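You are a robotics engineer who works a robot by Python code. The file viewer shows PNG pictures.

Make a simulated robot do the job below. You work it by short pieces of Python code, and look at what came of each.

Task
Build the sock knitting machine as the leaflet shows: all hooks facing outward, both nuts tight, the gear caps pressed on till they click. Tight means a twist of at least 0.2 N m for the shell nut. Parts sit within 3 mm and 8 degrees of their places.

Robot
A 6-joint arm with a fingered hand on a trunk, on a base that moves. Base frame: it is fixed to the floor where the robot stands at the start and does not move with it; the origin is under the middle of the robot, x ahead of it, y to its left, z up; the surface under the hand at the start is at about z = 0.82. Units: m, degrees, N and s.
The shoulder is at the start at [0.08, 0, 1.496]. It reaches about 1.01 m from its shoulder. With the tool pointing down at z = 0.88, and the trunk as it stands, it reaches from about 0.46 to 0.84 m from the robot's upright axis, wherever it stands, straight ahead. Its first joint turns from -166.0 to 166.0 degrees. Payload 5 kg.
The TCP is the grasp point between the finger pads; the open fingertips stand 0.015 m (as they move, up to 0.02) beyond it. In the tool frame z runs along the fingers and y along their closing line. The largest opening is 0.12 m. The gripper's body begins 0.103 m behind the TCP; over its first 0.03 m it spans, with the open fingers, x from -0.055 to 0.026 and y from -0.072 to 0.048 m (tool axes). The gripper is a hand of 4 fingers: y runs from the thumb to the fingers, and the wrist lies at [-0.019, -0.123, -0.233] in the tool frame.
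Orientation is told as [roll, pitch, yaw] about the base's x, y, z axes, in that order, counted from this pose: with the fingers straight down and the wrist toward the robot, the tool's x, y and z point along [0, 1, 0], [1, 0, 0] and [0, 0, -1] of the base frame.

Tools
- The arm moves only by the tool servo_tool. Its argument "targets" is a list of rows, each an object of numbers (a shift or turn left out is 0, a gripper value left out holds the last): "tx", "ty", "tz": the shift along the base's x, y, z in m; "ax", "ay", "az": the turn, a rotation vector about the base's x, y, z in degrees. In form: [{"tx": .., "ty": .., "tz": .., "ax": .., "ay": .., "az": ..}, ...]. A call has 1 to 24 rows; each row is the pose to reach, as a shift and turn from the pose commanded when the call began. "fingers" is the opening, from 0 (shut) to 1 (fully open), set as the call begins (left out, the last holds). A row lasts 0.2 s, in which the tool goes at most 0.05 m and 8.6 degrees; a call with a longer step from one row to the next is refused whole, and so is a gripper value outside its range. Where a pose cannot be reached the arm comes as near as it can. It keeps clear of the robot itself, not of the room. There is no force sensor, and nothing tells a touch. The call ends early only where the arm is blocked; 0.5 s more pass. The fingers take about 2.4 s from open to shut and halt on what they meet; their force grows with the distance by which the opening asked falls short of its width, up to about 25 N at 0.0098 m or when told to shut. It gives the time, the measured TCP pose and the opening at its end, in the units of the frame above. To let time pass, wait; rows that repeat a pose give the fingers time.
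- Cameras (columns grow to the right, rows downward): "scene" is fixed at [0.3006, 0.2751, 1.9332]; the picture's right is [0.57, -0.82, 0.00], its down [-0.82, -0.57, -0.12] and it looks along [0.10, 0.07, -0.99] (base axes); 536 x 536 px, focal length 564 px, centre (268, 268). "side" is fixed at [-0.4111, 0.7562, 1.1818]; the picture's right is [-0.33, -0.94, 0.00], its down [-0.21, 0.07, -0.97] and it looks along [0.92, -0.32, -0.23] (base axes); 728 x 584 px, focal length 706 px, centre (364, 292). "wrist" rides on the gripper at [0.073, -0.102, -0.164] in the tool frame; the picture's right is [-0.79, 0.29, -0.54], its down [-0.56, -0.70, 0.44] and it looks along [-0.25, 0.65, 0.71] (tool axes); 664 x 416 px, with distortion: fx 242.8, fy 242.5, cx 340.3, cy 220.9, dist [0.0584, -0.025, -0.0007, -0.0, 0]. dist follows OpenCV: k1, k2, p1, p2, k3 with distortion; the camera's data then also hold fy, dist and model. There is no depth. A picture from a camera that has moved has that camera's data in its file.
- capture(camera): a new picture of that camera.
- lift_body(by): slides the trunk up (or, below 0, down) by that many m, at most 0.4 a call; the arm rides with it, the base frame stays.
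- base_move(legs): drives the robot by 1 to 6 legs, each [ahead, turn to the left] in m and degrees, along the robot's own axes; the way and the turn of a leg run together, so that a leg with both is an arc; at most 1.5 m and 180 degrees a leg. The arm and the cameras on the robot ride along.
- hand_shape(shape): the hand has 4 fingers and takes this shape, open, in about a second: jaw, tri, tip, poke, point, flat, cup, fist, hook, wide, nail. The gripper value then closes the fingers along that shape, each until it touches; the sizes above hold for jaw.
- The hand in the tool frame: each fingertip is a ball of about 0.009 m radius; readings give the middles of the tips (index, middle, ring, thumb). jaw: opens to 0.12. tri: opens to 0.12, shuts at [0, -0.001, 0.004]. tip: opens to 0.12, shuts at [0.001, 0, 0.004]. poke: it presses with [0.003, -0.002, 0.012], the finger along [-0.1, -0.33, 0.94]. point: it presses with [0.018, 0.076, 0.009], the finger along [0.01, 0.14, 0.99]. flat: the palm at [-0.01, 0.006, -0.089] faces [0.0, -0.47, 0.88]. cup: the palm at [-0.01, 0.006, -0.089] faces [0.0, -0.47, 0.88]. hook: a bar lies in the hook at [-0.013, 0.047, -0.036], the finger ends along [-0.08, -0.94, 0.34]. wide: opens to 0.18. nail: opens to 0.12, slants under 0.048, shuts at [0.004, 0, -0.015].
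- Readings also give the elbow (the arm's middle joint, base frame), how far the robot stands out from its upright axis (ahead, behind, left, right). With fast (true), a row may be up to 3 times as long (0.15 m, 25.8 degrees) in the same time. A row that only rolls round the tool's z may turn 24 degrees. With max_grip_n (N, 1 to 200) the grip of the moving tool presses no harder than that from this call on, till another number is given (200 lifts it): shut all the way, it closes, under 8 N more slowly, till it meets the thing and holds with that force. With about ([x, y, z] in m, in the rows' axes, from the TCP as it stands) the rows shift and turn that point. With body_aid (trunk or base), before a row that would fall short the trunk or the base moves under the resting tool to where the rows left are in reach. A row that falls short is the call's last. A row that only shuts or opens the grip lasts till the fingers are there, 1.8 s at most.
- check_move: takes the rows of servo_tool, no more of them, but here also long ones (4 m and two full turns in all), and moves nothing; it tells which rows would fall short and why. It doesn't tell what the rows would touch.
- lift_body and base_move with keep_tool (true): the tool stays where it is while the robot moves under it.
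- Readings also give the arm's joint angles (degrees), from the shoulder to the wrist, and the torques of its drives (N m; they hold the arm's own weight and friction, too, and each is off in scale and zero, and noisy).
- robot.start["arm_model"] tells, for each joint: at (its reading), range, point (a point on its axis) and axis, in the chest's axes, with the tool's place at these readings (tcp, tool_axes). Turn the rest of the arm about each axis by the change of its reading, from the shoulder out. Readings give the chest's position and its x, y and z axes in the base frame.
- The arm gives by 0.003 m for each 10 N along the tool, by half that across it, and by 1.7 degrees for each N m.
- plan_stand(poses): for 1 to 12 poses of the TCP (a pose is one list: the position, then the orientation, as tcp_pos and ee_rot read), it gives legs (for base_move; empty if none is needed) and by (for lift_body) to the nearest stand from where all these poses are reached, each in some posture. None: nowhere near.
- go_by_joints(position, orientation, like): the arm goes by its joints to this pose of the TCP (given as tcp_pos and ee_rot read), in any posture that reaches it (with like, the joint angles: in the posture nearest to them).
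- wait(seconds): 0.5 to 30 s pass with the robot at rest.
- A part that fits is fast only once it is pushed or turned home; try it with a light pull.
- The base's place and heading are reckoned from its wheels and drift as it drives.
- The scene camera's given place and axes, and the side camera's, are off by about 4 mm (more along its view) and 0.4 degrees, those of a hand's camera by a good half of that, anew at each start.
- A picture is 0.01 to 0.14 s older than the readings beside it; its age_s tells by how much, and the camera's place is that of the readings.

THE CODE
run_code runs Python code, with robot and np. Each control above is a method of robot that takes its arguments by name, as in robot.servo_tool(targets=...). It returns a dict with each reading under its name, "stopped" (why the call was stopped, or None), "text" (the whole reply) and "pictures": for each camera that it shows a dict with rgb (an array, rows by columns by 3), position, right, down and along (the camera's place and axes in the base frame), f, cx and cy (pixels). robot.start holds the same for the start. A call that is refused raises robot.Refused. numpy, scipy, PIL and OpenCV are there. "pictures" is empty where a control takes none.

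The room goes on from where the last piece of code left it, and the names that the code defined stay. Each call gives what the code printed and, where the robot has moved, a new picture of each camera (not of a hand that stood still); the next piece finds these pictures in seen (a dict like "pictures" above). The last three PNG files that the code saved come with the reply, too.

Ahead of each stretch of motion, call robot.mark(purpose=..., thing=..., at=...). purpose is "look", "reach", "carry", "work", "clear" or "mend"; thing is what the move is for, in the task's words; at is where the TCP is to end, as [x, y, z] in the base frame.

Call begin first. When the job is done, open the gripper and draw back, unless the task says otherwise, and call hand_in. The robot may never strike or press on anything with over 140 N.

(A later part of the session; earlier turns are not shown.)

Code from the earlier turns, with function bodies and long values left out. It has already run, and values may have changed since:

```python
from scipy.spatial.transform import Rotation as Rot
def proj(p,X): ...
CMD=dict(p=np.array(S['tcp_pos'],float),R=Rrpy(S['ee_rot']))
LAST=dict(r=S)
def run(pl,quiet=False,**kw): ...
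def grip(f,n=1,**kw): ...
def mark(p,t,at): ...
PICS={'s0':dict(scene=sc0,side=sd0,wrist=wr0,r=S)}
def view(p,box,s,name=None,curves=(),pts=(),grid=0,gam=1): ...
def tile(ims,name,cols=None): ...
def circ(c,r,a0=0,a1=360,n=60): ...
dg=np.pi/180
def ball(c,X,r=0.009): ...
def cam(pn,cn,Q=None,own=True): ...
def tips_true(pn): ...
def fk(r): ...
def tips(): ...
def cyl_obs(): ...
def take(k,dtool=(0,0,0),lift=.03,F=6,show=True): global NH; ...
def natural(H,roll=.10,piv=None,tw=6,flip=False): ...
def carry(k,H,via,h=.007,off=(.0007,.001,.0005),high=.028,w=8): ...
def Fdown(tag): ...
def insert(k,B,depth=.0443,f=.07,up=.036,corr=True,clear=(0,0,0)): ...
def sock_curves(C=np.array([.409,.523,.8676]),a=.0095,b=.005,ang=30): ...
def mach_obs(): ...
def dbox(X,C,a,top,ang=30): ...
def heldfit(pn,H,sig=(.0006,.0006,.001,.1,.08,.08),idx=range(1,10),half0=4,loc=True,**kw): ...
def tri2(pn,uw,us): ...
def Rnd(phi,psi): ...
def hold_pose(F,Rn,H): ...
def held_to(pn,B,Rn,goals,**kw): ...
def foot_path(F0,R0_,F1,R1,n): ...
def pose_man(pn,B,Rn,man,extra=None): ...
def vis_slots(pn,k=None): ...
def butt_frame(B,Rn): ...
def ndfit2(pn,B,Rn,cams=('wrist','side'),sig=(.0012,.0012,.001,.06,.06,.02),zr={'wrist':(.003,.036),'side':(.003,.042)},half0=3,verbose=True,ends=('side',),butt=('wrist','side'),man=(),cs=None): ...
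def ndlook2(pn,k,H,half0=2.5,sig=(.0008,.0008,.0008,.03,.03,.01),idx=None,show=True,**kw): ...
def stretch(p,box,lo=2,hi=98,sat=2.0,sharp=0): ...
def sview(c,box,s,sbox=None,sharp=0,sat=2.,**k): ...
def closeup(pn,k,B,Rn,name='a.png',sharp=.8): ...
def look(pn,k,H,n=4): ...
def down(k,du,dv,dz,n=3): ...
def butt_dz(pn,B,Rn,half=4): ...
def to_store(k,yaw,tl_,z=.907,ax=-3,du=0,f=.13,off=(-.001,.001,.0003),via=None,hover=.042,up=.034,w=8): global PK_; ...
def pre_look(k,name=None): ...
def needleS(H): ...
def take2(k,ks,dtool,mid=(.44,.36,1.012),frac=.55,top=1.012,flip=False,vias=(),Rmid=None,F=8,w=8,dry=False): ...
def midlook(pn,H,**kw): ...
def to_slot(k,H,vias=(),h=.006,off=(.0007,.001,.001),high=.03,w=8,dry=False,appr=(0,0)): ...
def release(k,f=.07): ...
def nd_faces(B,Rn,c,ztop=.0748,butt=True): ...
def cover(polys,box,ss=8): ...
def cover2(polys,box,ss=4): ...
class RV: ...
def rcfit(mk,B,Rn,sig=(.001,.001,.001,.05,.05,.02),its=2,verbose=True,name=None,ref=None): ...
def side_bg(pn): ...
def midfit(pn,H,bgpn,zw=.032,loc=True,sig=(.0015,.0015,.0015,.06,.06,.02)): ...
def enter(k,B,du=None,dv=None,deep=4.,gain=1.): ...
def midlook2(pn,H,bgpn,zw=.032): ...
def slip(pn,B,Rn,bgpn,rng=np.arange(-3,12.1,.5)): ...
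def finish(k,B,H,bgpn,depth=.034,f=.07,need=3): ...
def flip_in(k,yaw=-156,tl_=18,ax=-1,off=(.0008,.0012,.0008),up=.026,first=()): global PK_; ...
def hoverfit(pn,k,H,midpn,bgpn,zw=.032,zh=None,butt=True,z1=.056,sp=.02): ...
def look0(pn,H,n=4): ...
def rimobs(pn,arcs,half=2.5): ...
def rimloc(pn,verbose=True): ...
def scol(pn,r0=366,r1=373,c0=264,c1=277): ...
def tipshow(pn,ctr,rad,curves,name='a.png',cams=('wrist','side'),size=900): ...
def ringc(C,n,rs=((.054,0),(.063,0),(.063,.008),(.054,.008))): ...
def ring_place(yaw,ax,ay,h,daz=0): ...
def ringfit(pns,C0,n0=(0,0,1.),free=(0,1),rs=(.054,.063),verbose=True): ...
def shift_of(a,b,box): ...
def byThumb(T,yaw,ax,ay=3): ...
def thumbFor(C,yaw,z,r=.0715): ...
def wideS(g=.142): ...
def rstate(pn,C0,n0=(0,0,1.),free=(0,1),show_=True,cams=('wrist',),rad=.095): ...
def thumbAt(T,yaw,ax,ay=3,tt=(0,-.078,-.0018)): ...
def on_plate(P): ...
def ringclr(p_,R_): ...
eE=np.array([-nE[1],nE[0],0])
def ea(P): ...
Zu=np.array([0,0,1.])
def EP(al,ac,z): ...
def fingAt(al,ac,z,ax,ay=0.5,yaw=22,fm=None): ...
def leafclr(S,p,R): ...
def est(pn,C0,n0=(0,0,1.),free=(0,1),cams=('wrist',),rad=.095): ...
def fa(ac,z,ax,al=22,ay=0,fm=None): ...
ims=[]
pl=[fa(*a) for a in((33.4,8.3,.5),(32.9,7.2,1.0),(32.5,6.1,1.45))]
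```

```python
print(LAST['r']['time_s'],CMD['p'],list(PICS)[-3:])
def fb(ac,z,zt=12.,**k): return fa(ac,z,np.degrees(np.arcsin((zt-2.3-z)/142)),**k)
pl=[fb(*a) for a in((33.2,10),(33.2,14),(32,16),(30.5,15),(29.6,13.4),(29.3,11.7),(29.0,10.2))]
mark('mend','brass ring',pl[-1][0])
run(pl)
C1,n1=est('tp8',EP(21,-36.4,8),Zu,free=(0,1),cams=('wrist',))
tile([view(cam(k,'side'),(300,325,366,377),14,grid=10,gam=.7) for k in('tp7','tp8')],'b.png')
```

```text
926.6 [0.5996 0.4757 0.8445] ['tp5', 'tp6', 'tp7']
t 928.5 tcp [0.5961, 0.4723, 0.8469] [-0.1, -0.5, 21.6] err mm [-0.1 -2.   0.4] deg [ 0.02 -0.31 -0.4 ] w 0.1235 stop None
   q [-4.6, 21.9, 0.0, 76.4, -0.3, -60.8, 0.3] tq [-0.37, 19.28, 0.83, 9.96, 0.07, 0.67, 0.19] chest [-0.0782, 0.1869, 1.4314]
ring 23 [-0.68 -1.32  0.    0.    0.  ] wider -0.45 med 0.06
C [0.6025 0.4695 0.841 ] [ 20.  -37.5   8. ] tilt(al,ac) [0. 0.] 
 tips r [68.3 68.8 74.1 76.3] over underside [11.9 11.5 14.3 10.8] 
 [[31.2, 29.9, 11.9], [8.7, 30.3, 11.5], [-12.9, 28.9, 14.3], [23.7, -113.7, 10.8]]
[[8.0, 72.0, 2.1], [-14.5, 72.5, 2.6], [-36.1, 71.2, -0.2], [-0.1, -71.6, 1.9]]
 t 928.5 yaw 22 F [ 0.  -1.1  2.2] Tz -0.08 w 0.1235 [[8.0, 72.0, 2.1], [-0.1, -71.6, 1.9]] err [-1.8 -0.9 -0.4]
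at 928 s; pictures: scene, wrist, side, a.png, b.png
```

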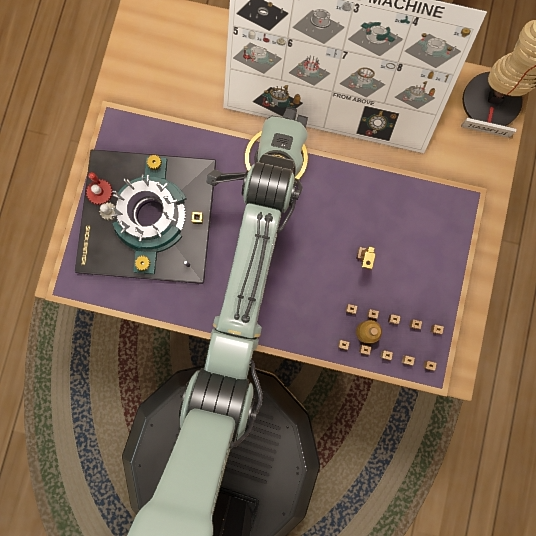

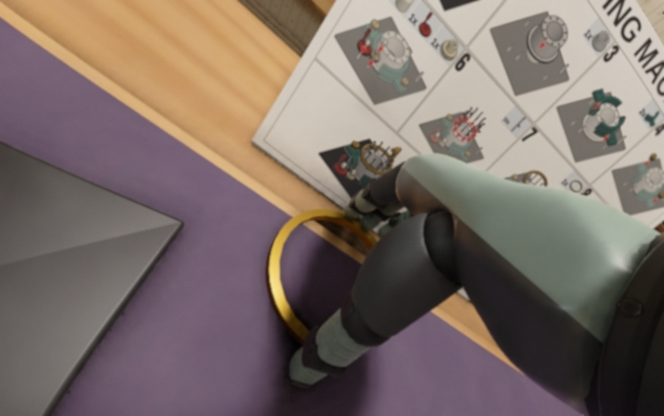

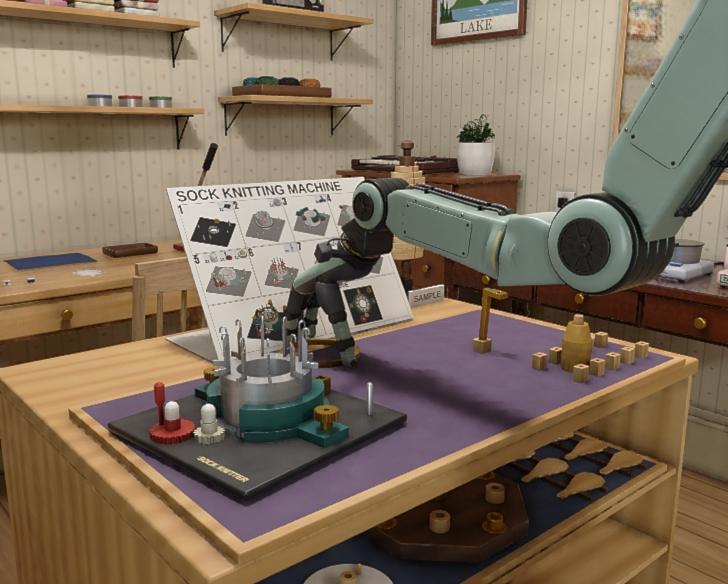

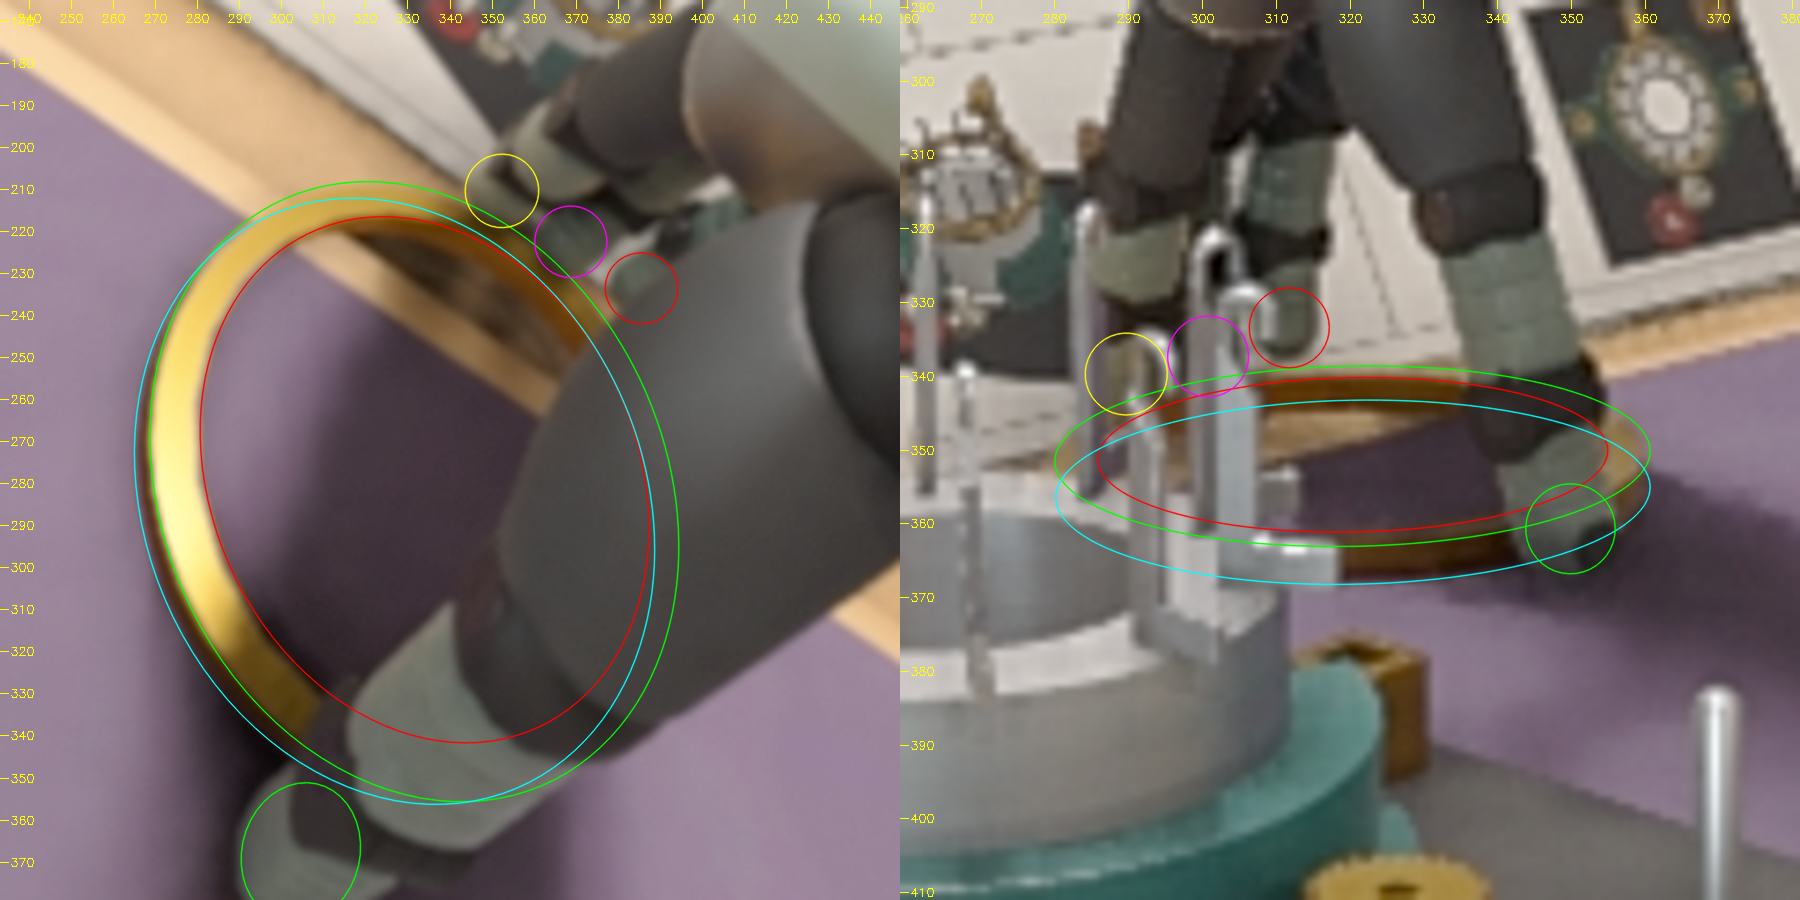

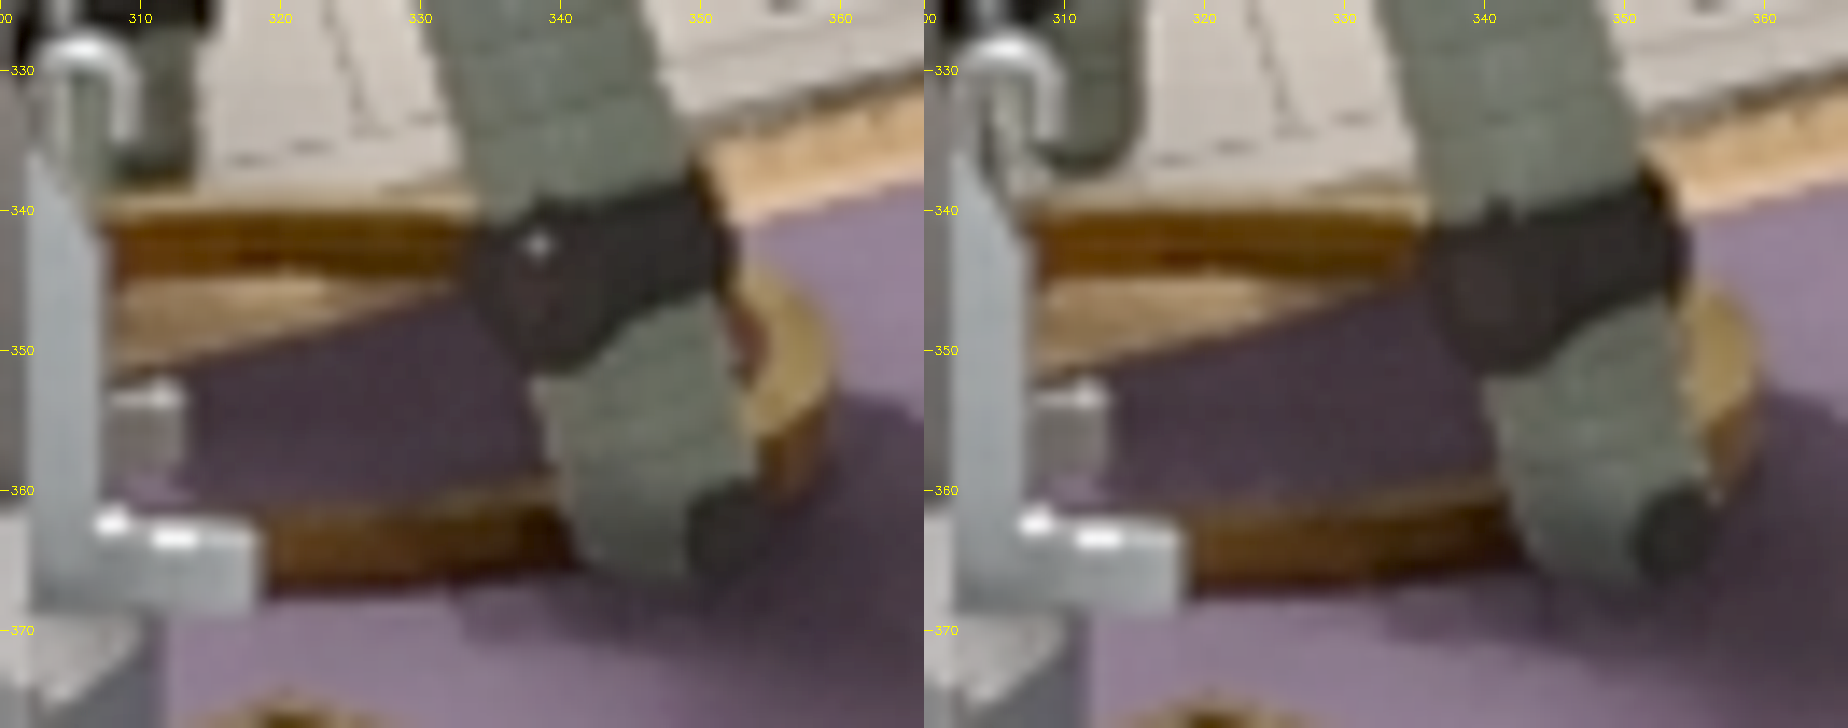

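```python
pl=[fb(*a) for a in((28.8,9.0),(28.6,7.9),(28.5,7.0))]
run(pl)
C1,n1=est('tp9',EP(20.5,-37.5,8),Zu,free=(0,1),cams=('wrist',))
tile([view(cam(k,'side'),(300,325,366,377),14,grid=10,gam=.7) for k in('tp8','tp9')],'b.png')
```

```text
t 929.5 tcp [0.5961, 0.4718, 0.844] [0.0, 1.2, 21.6] err mm [ 0.3 -2.4 -0.9] deg [-0.04  0.1  -0.4 ] w 0.1234 stop None
   q [-4.7, 22.8, 0.0, 75.4, -0.2, -62.3, 0.3] tq [-0.13, 20.59, 1.1, 10.76, 0.01, 0.83, 0.18] chest [-0.0782, 0.187, 1.4314]
ring 7 [2.2  1.46 0.   0.   0.  ] wider -0.51 med 0.23
C [0.6045 0.4714 0.841 ] [ 21.  -34.9   8. ] tilt(al,ac) [0. 0.] 
 tips r [63.7 62.7 69.4 80.7] over underside [ 6.8  5.9 10.  11. ] 
 [[34.6, 27.3, 6.8], [12.1, 27.2, 5.9], [-9.8, 27.2, 10.0], [26.9, -115.4, 11.0]]
[[8.3, 71.1, 3.1], [-14.2, 71.1, 3.9], [-36.1, 71.2, -0.2], [-0.1, -71.6, 1.9]]
 t 929.5 yaw 22 F [-0.4 -1.3  0.4] Tz -0.04 w 0.1234 [[8.3, 71.1, 3.1], [-0.1, -71.6, 1.9]] err [-2.3 -0.6  0.9]
at 930 s; pictures: scene, wrist, side, a.png, b.png
```

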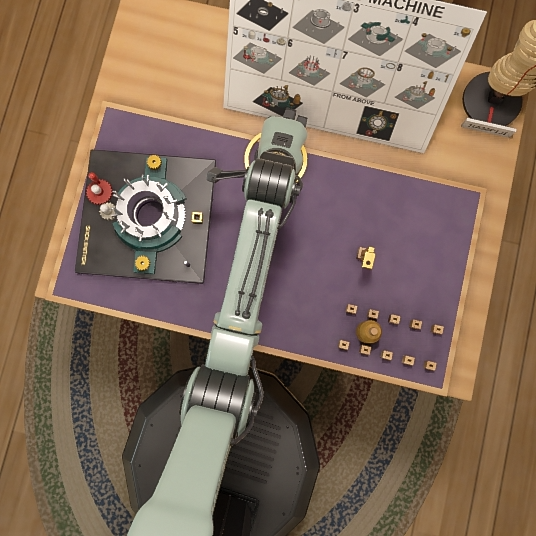

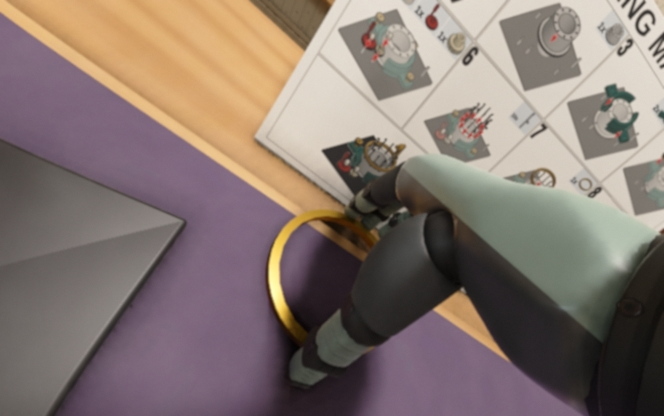

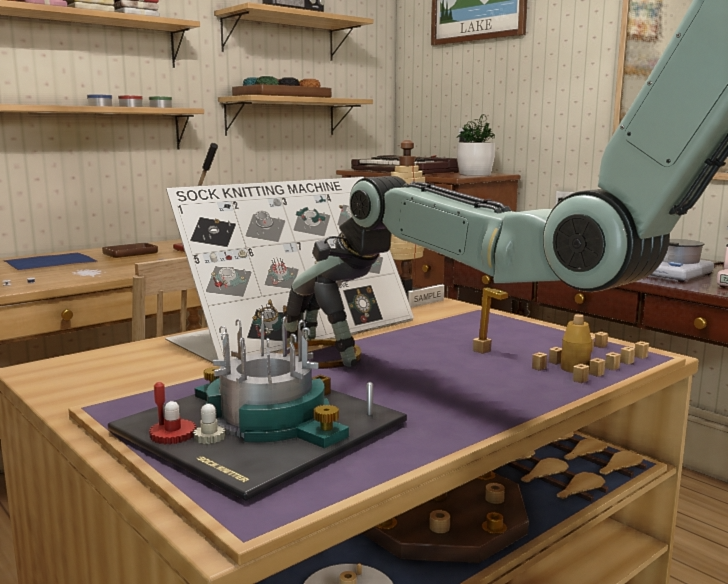

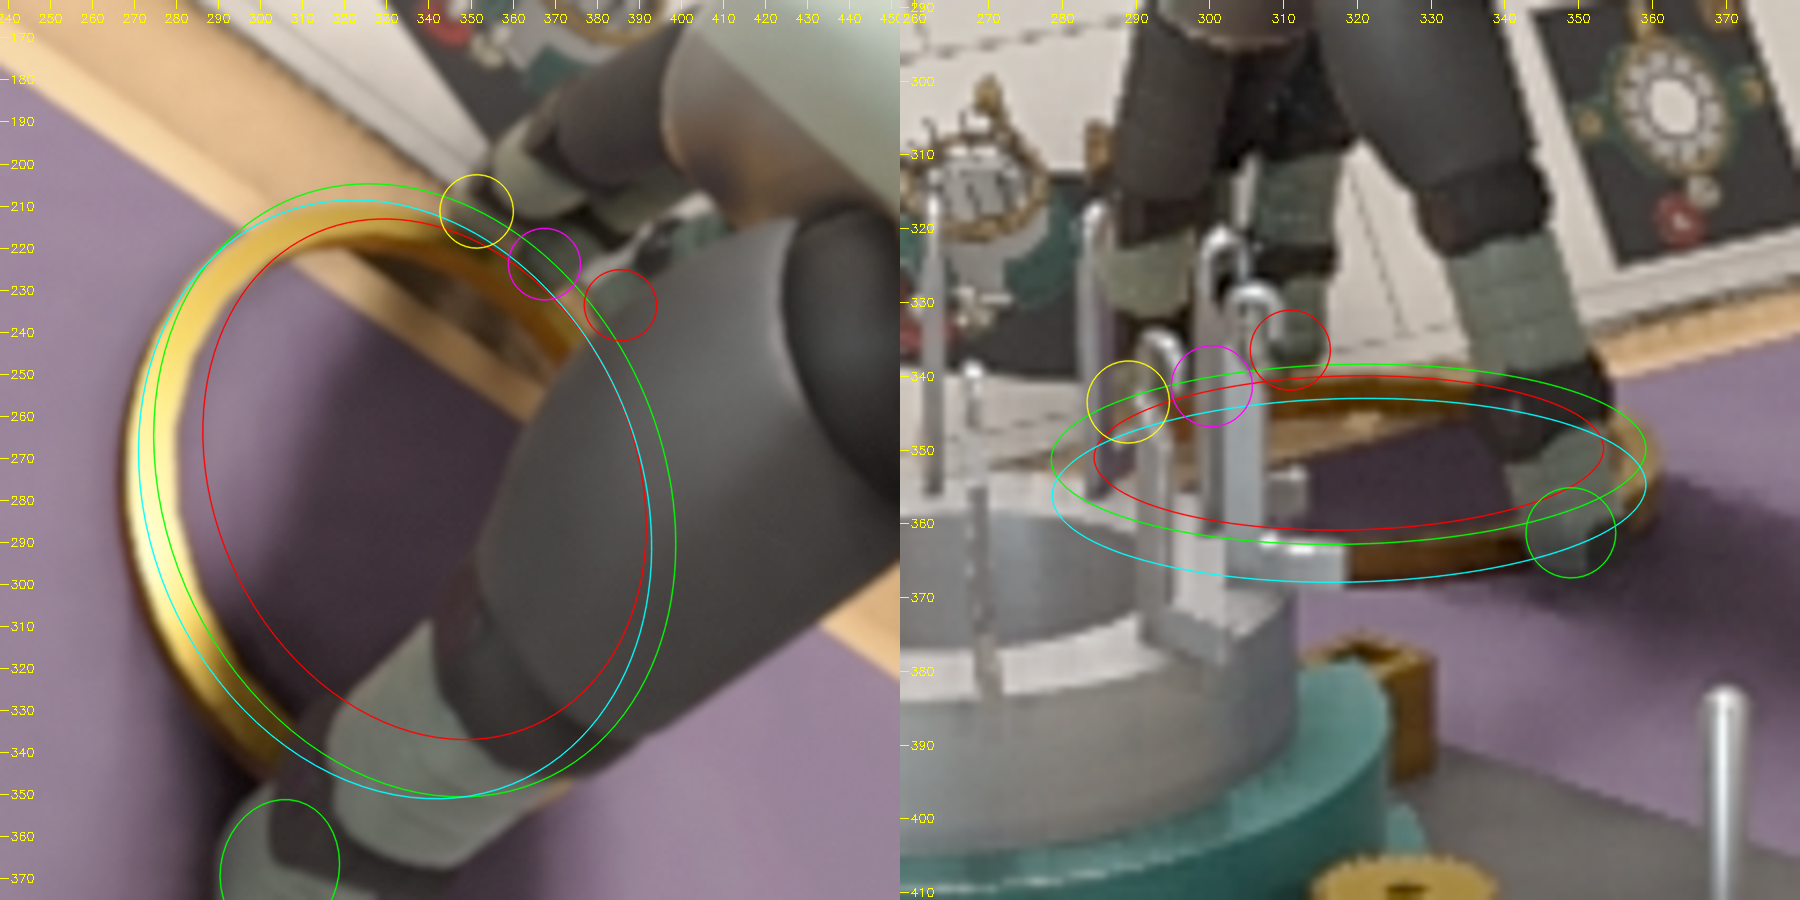

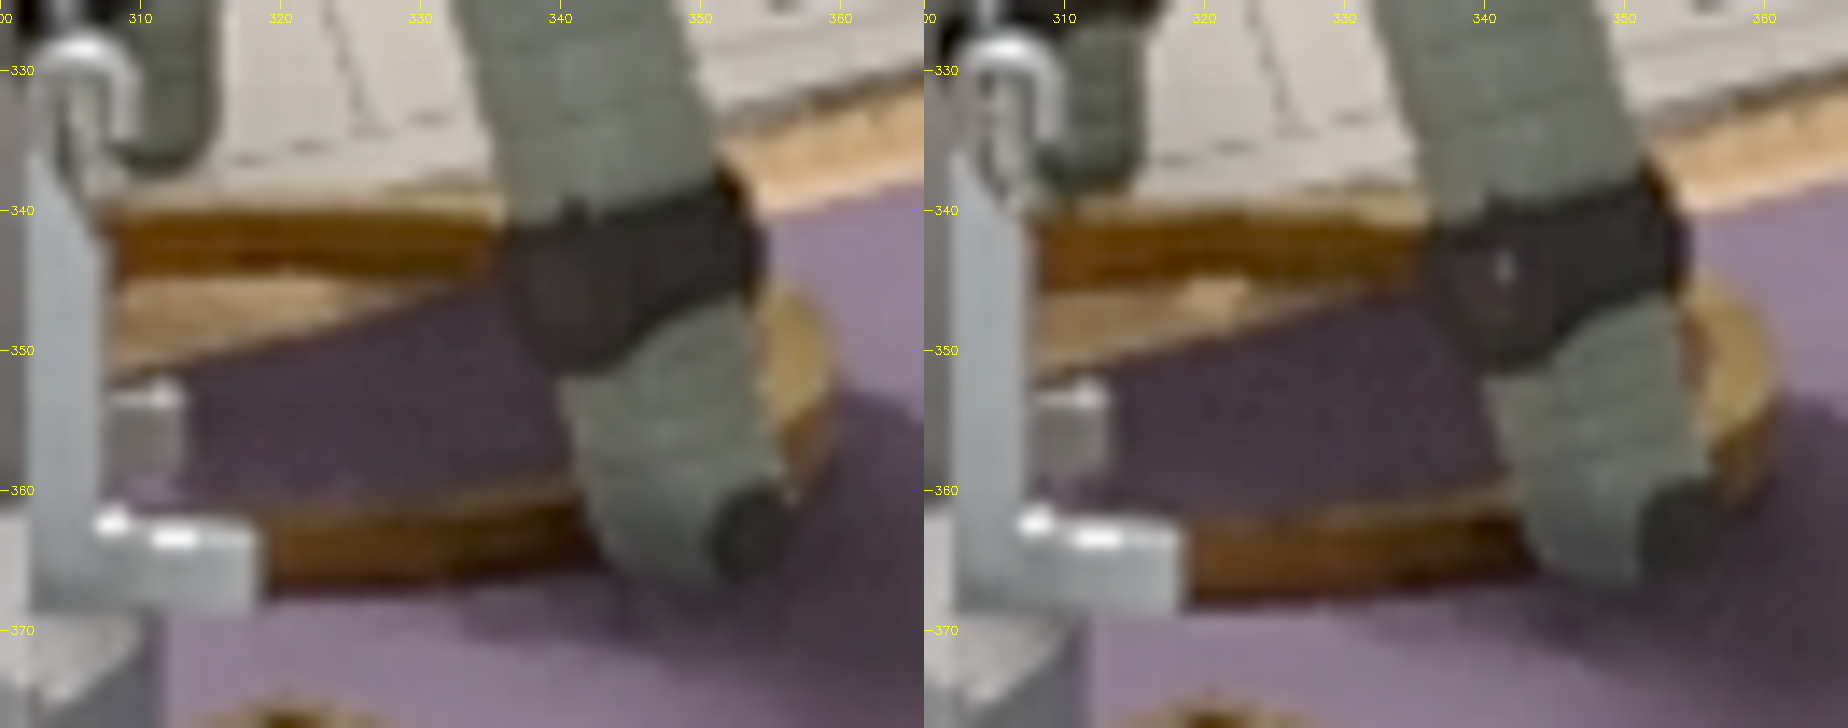

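```python
pl=[fb(29.5,5.2,11.7),fb(30,3.6,11.4),fb(30,2.8,11.2),fb(30,2.8,11.2)]
mark('mend','brass ring',pl[-1][0])
run(pl,fingers=.58,max_grip_n=5,quiet=True);tips()
run([fb(30,2.4,10),fb(30,2.2,9.0)])
C1,n1=est('tq0',EP(20.5,-40,8),Zu,free=(0,1),cams=('wrist',))
tile([view(cam(k,'side'),(300,325,366,377),14,grid=10,gam=.7) for k in('tp9','tq0')],'b.png')
```

```text
t 930.7 gap 139.2 w 0.1159 [[7.5, 70.1, 2.8], [-0.1, -68.9, 2.9]]
t 931.3 tcp [0.5976, 0.4735, 0.842] [0.2, 2.0, 21.9] err mm [ 0.3 -1.3  1. ] deg [ 0.12  0.25 -0.11] w 0.1152 stop None
   q [-4.6, 23.5, 0.0, 73.9, 0.0, -62.4, 0.1] tq [-0.45, 21.86, 1.16, 10.79, 0.05, 1.0, 0.13] chest [-0.0787, 0.1868, 1.4314]
ring 31 [-1.78 -1.72  0.    0.    0.  ] wider -0.27 med 0.13
C [0.5982 0.4673 0.841 ] [ 19.6 -42.3   8. ] tilt(al,ac) [0. 0.] 
 tips r [70.2 68.7 69.3 69.9] over underside [3.5 2.3 6.7 8.4] 
 [[31.3, 26.9, 3.5], [9.5, 25.6, 2.3], [-11.6, 19.6, 6.7], [24.0, -112.0, 8.4]]
[[7.5, 70.1, 2.8], [-14.3, 68.9, 4.0], [-35.4, 62.8, -0.2], [-0.1, -68.9, 2.9]]
 t 931.3 yaw 22 F [-0.2 -0.2  0.3] Tz 0.07 w 0.1152 [[7.5, 70.1, 2.8], [-0.1, -68.9, 2.9]] err [-1.3 -0.2 -1. ]
at 931 s; pictures: scene, wrist, side, a.png, b.png
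```

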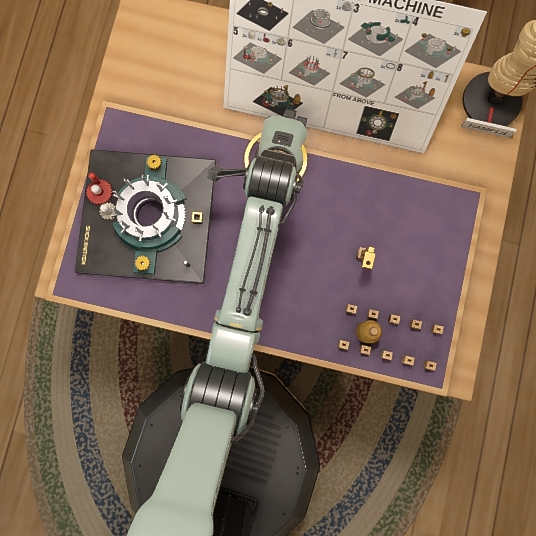

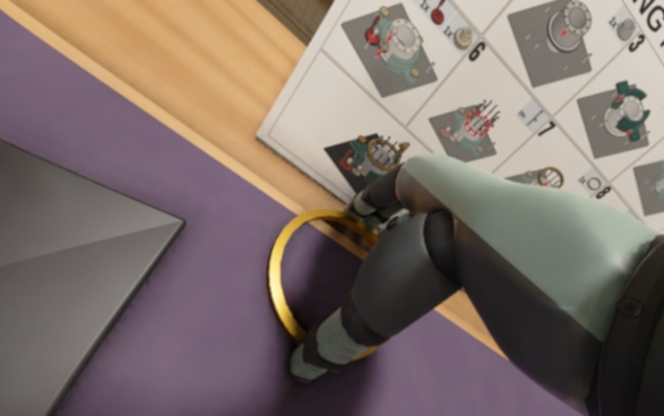

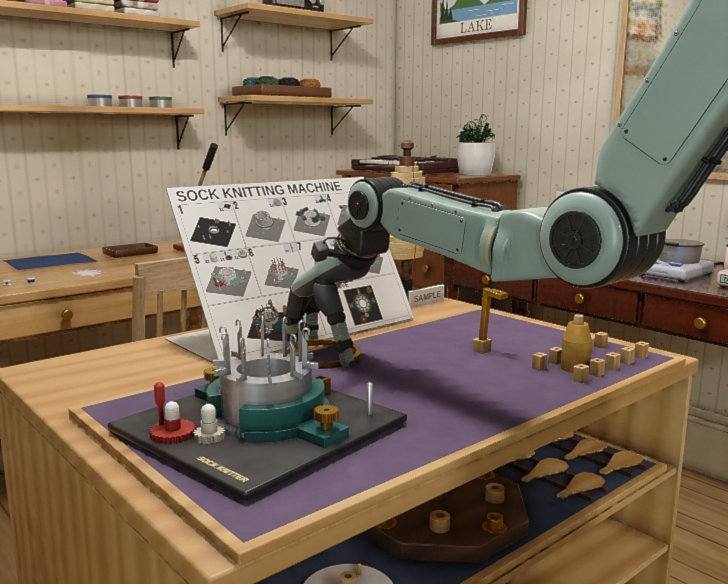

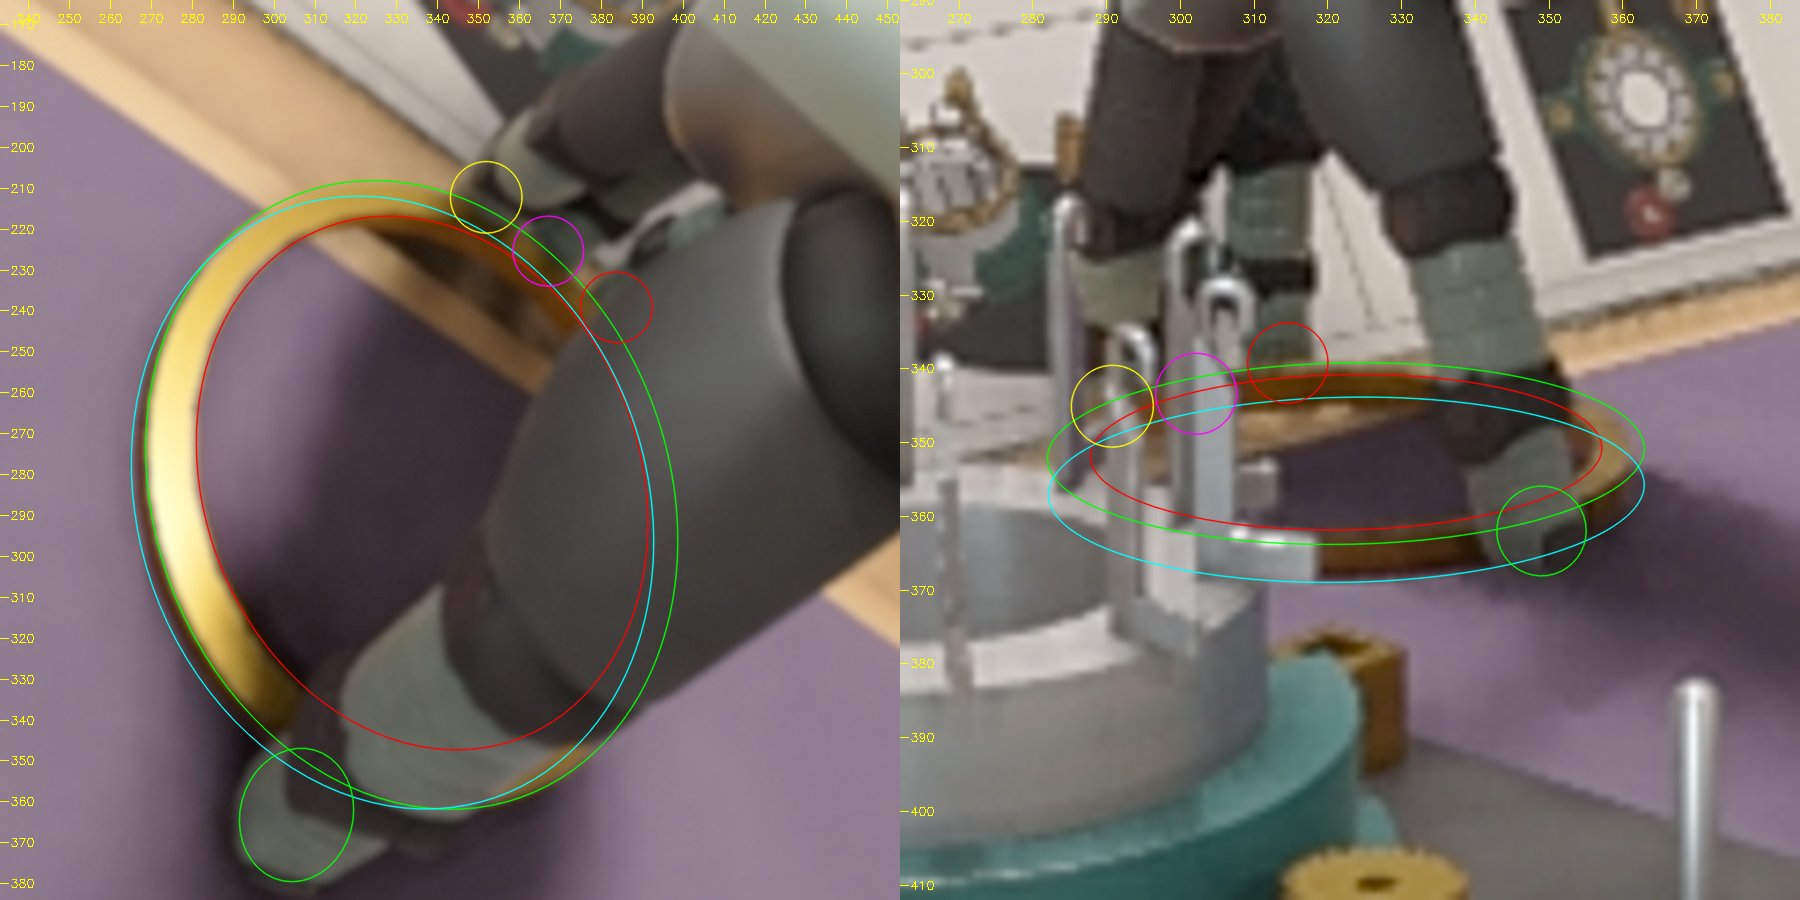

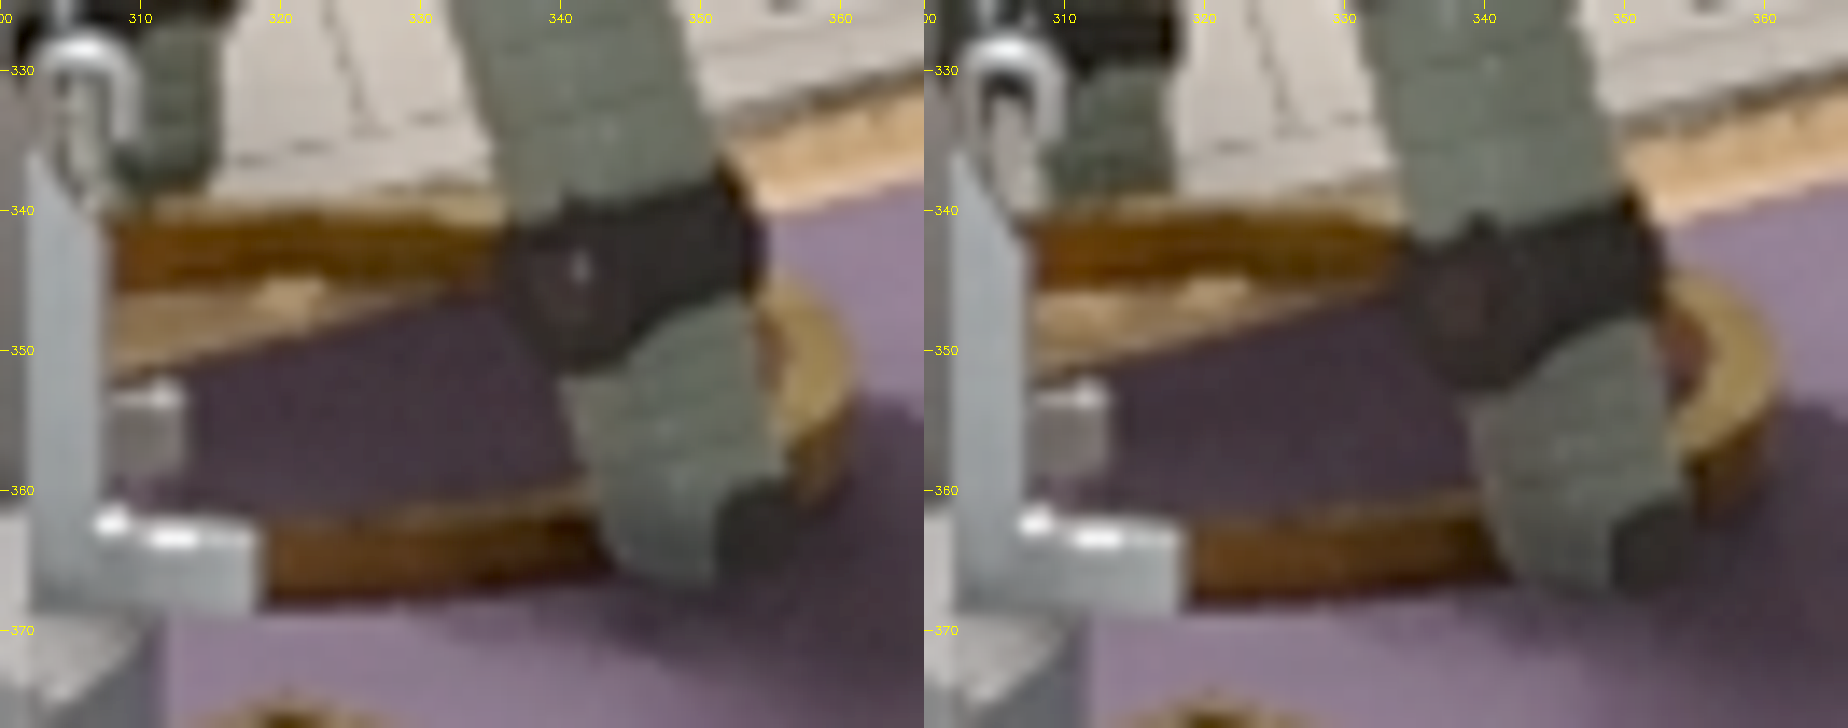

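```python
run([fb(30,2.0,7.8),fb(30,2.0,7.8),fb(30,2.3,10),fb(30,2.6,12.5),fb(30,2.9,14.5),fb(30,3,16)])
C1,n1=est('tq1',EP(20,-42,10.5),Rot.from_rotvec(eE*2*dg).apply(Zu),free=(0,1),cams=('wrist',))
tile([view(cam(k,'side'),(300,325,366,377),14,grid=10,gam=.7) for k in('tq0','tq1')],'b.png')
```

```text
t 932.7 tcp [0.5971, 0.4741, 0.8446] [0.3, 4.4, 21.8] err mm [-0.5 -0.8 -0.3] deg [ 0.25  0.18 -0.22] w 0.1152 stop None
   q [-4.6, 25.2, 0.0, 72.4, 0.0, -65.0, 0.3] tq [0.56, 21.58, 1.0, 9.93, -0.16, 1.07, 0.12] chest [-0.0785, 0.1871, 1.4314]
ring 21 [-0.55  0.46  0.    0.    0.  ] wider -0.45 med 0.09
C [0.5978 0.4682 0.8435] [ 20.6 -42.3  10.5] tilt(al,ac) [0. 2.] 
 tips r [69.4 69.2 70.3 68. ] over underside [1.8 3.2 7.1 9.2] 
 [[32.9, 25.7, 1.9], [10.4, 25.9, 3.3], [-10.8, 20.5, 7.4], [26.2, -110.0, 14.1]]
[[8.3, 68.2, 5.0], [-14.2, 68.4, 3.5], [-35.4, 62.8, -0.2], [0.8, -68.0, 3.2]]
 t 932.7 yaw 22 F [-1.3  1.5  2.7] Tz 0.07 w 0.1152 [[8.3, 68.2, 5.0], [0.8, -68.0, 3.2]] err [-0.5 -0.7  0.4]
at 933 s; pictures: scene, wrist, side, a.png, b.png
```

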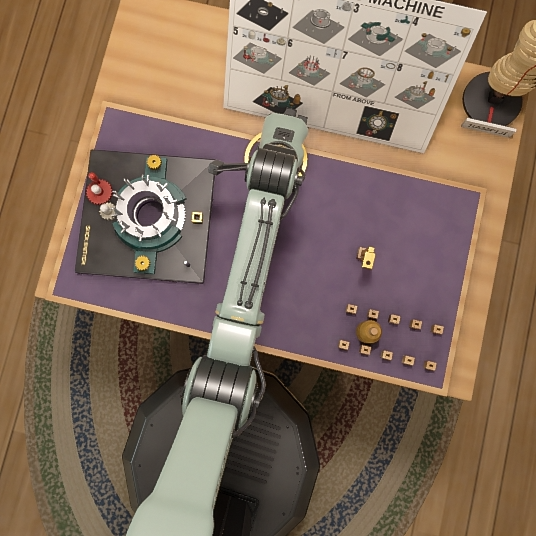

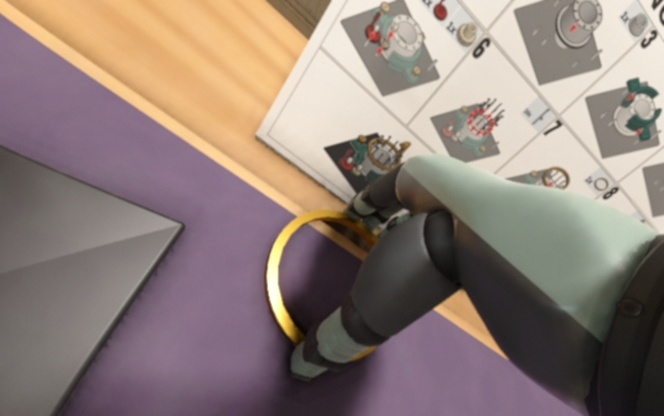

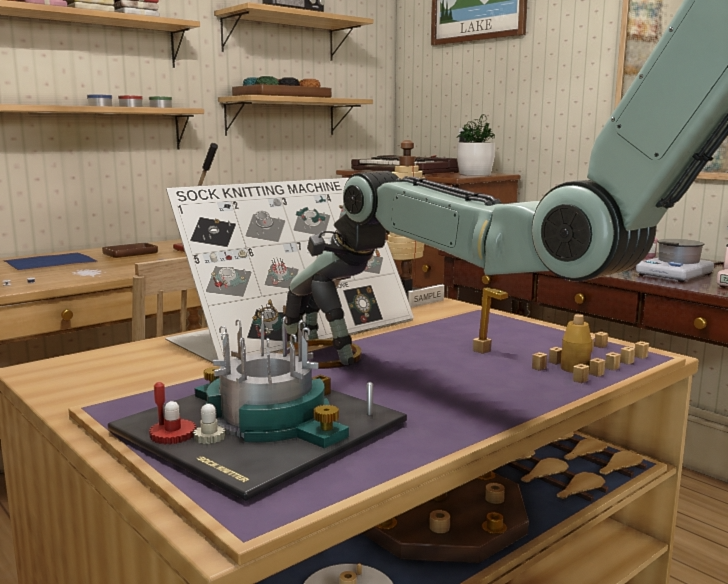

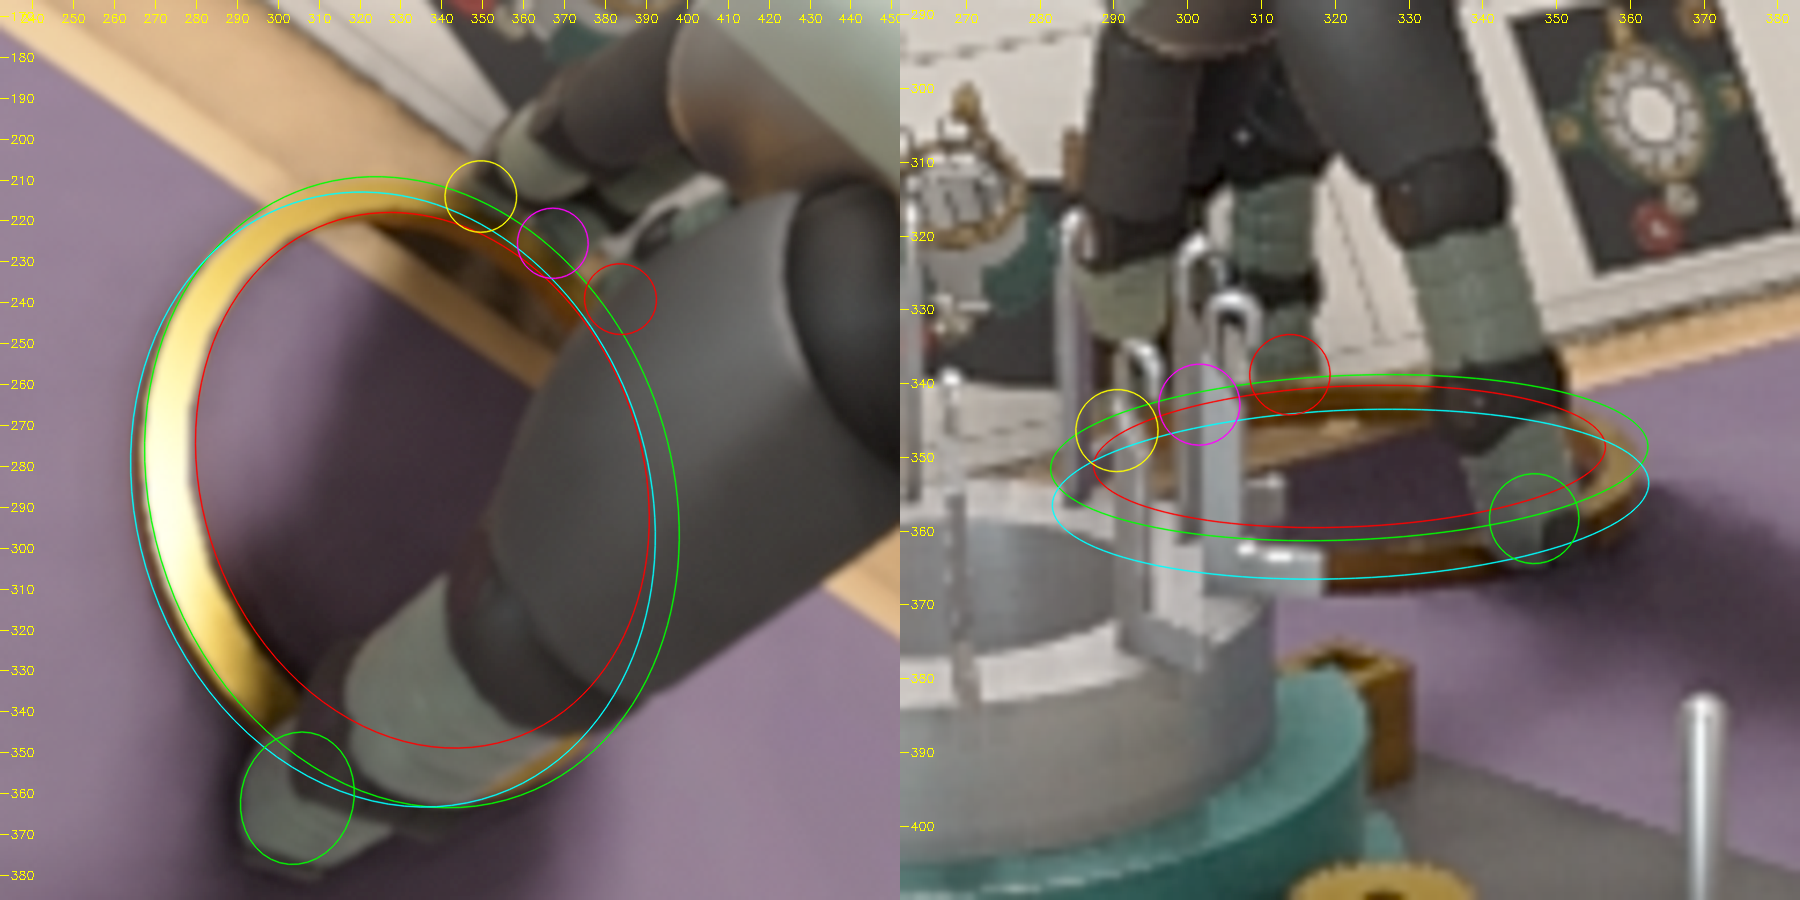

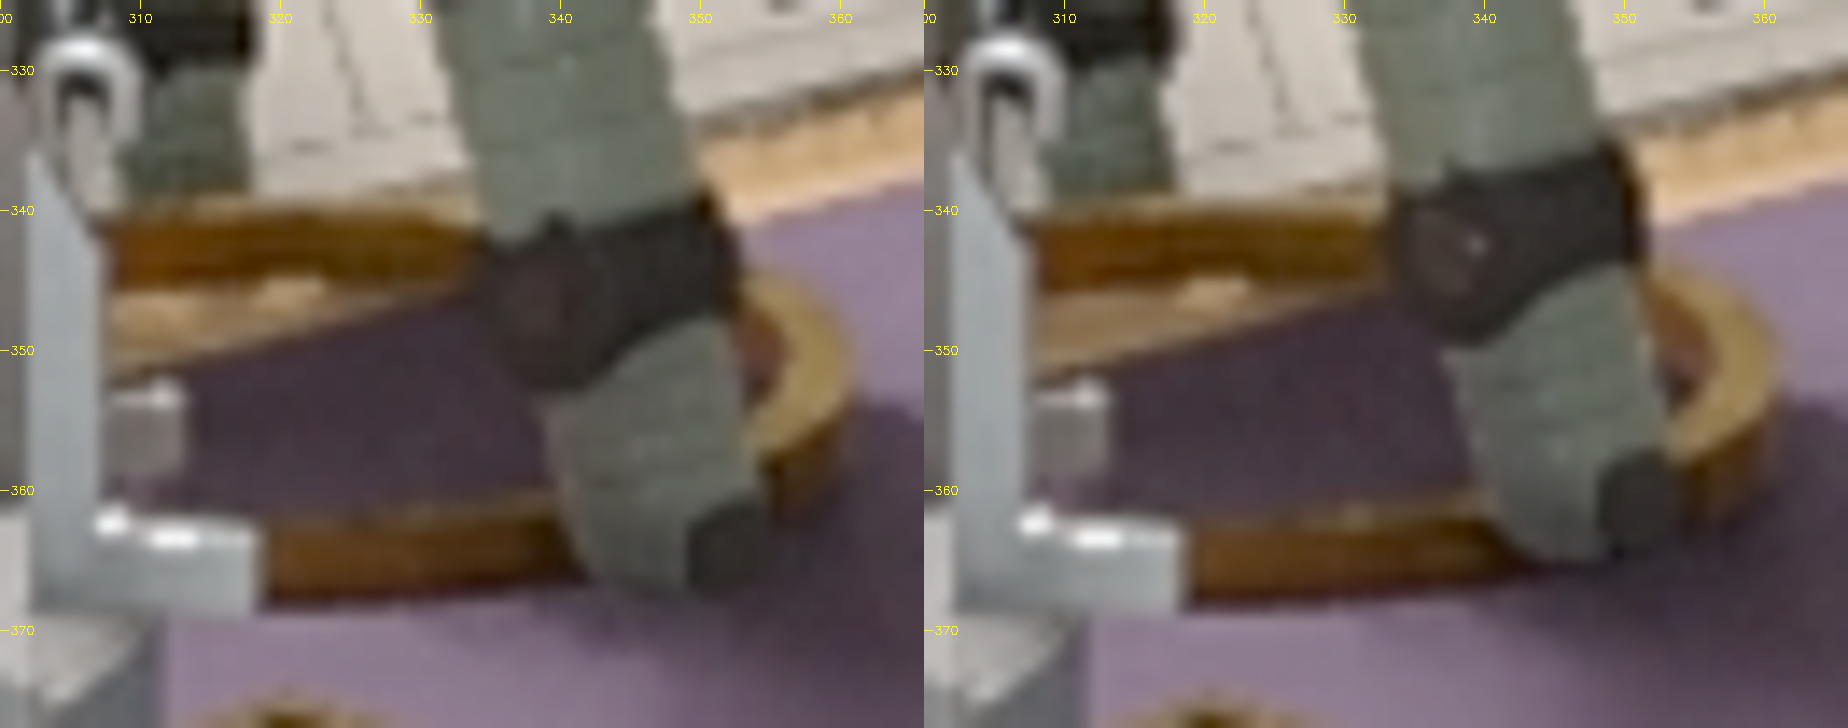

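```python
pl=[fb(30,2,14.5),fb(30,0,13),fb(30,-1.6,12),fb(30,-2.5,11.8)]
mark('mend','brass ring',pl[-1][0])
run(pl,fingers=.71,quiet=True);tips()
grip(.56,3,max_grip_n=8)
C1,n1=est('tq2',EP(20,-42,8),Zu,free=(0,1),cams=('wrist',))
tile([view(cam(k,'side'),(300,325,366,377),14,grid=10,gam=.7) for k in('tq1','tq2')],'b.png')
```

```text
t 934.0 gap 149.9 w 0.1255 [[7.8, 73.5, -0.1], [0.8, -76.2, -0.3]]
t 935.7 tcp [0.5988, 0.4742, 0.8409] [0.0, 4.8, 21.5] err mm [ 1.2 -0.7  0.8] deg [ 0.02 -0.04 -0.5 ] w 0.1136 stop None
   q [-4.7, 25.7, 0.0, 71.2, -0.2, -64.8, 0.5] tq [0.02, 17.55, 0.76, 8.53, -0.36, -0.17, 0.07] chest [-0.0785, 0.187, 1.4315]
ring 28 [-0.17  1.33  0.    0.    0.  ] wider -0.33 med 0.1
C [0.5981 0.4691 0.841 ] [ 21.3 -41.7   8. ] tilt(al,ac) [0. 0.] 
 tips r [71.3 69.6 72.5 68.5] over underside [-1.9 -3.2  2.  11.5] 
 [[33.5, 28.6, -1.9], [11.4, 27.2, -3.2], [-10.5, 23.5, 2.0], [27.5, -109.9, 11.5]]
[[7.6, 68.6, 3.7], [-14.5, 67.5, 5.1], [-36.4, 63.5, 0.2], [0.5, -70.5, 1.9]]
 t 935.7 yaw 22 F [-1.1 -3.   4.4] Tz 0.03 w 0.1136 [[7.6, 68.6, 3.7], [0.5, -70.5, 1.9]] err [-1.1  0.7 -0.9]
at 936 s; pictures: scene, wrist, side, a.png, b.png
```

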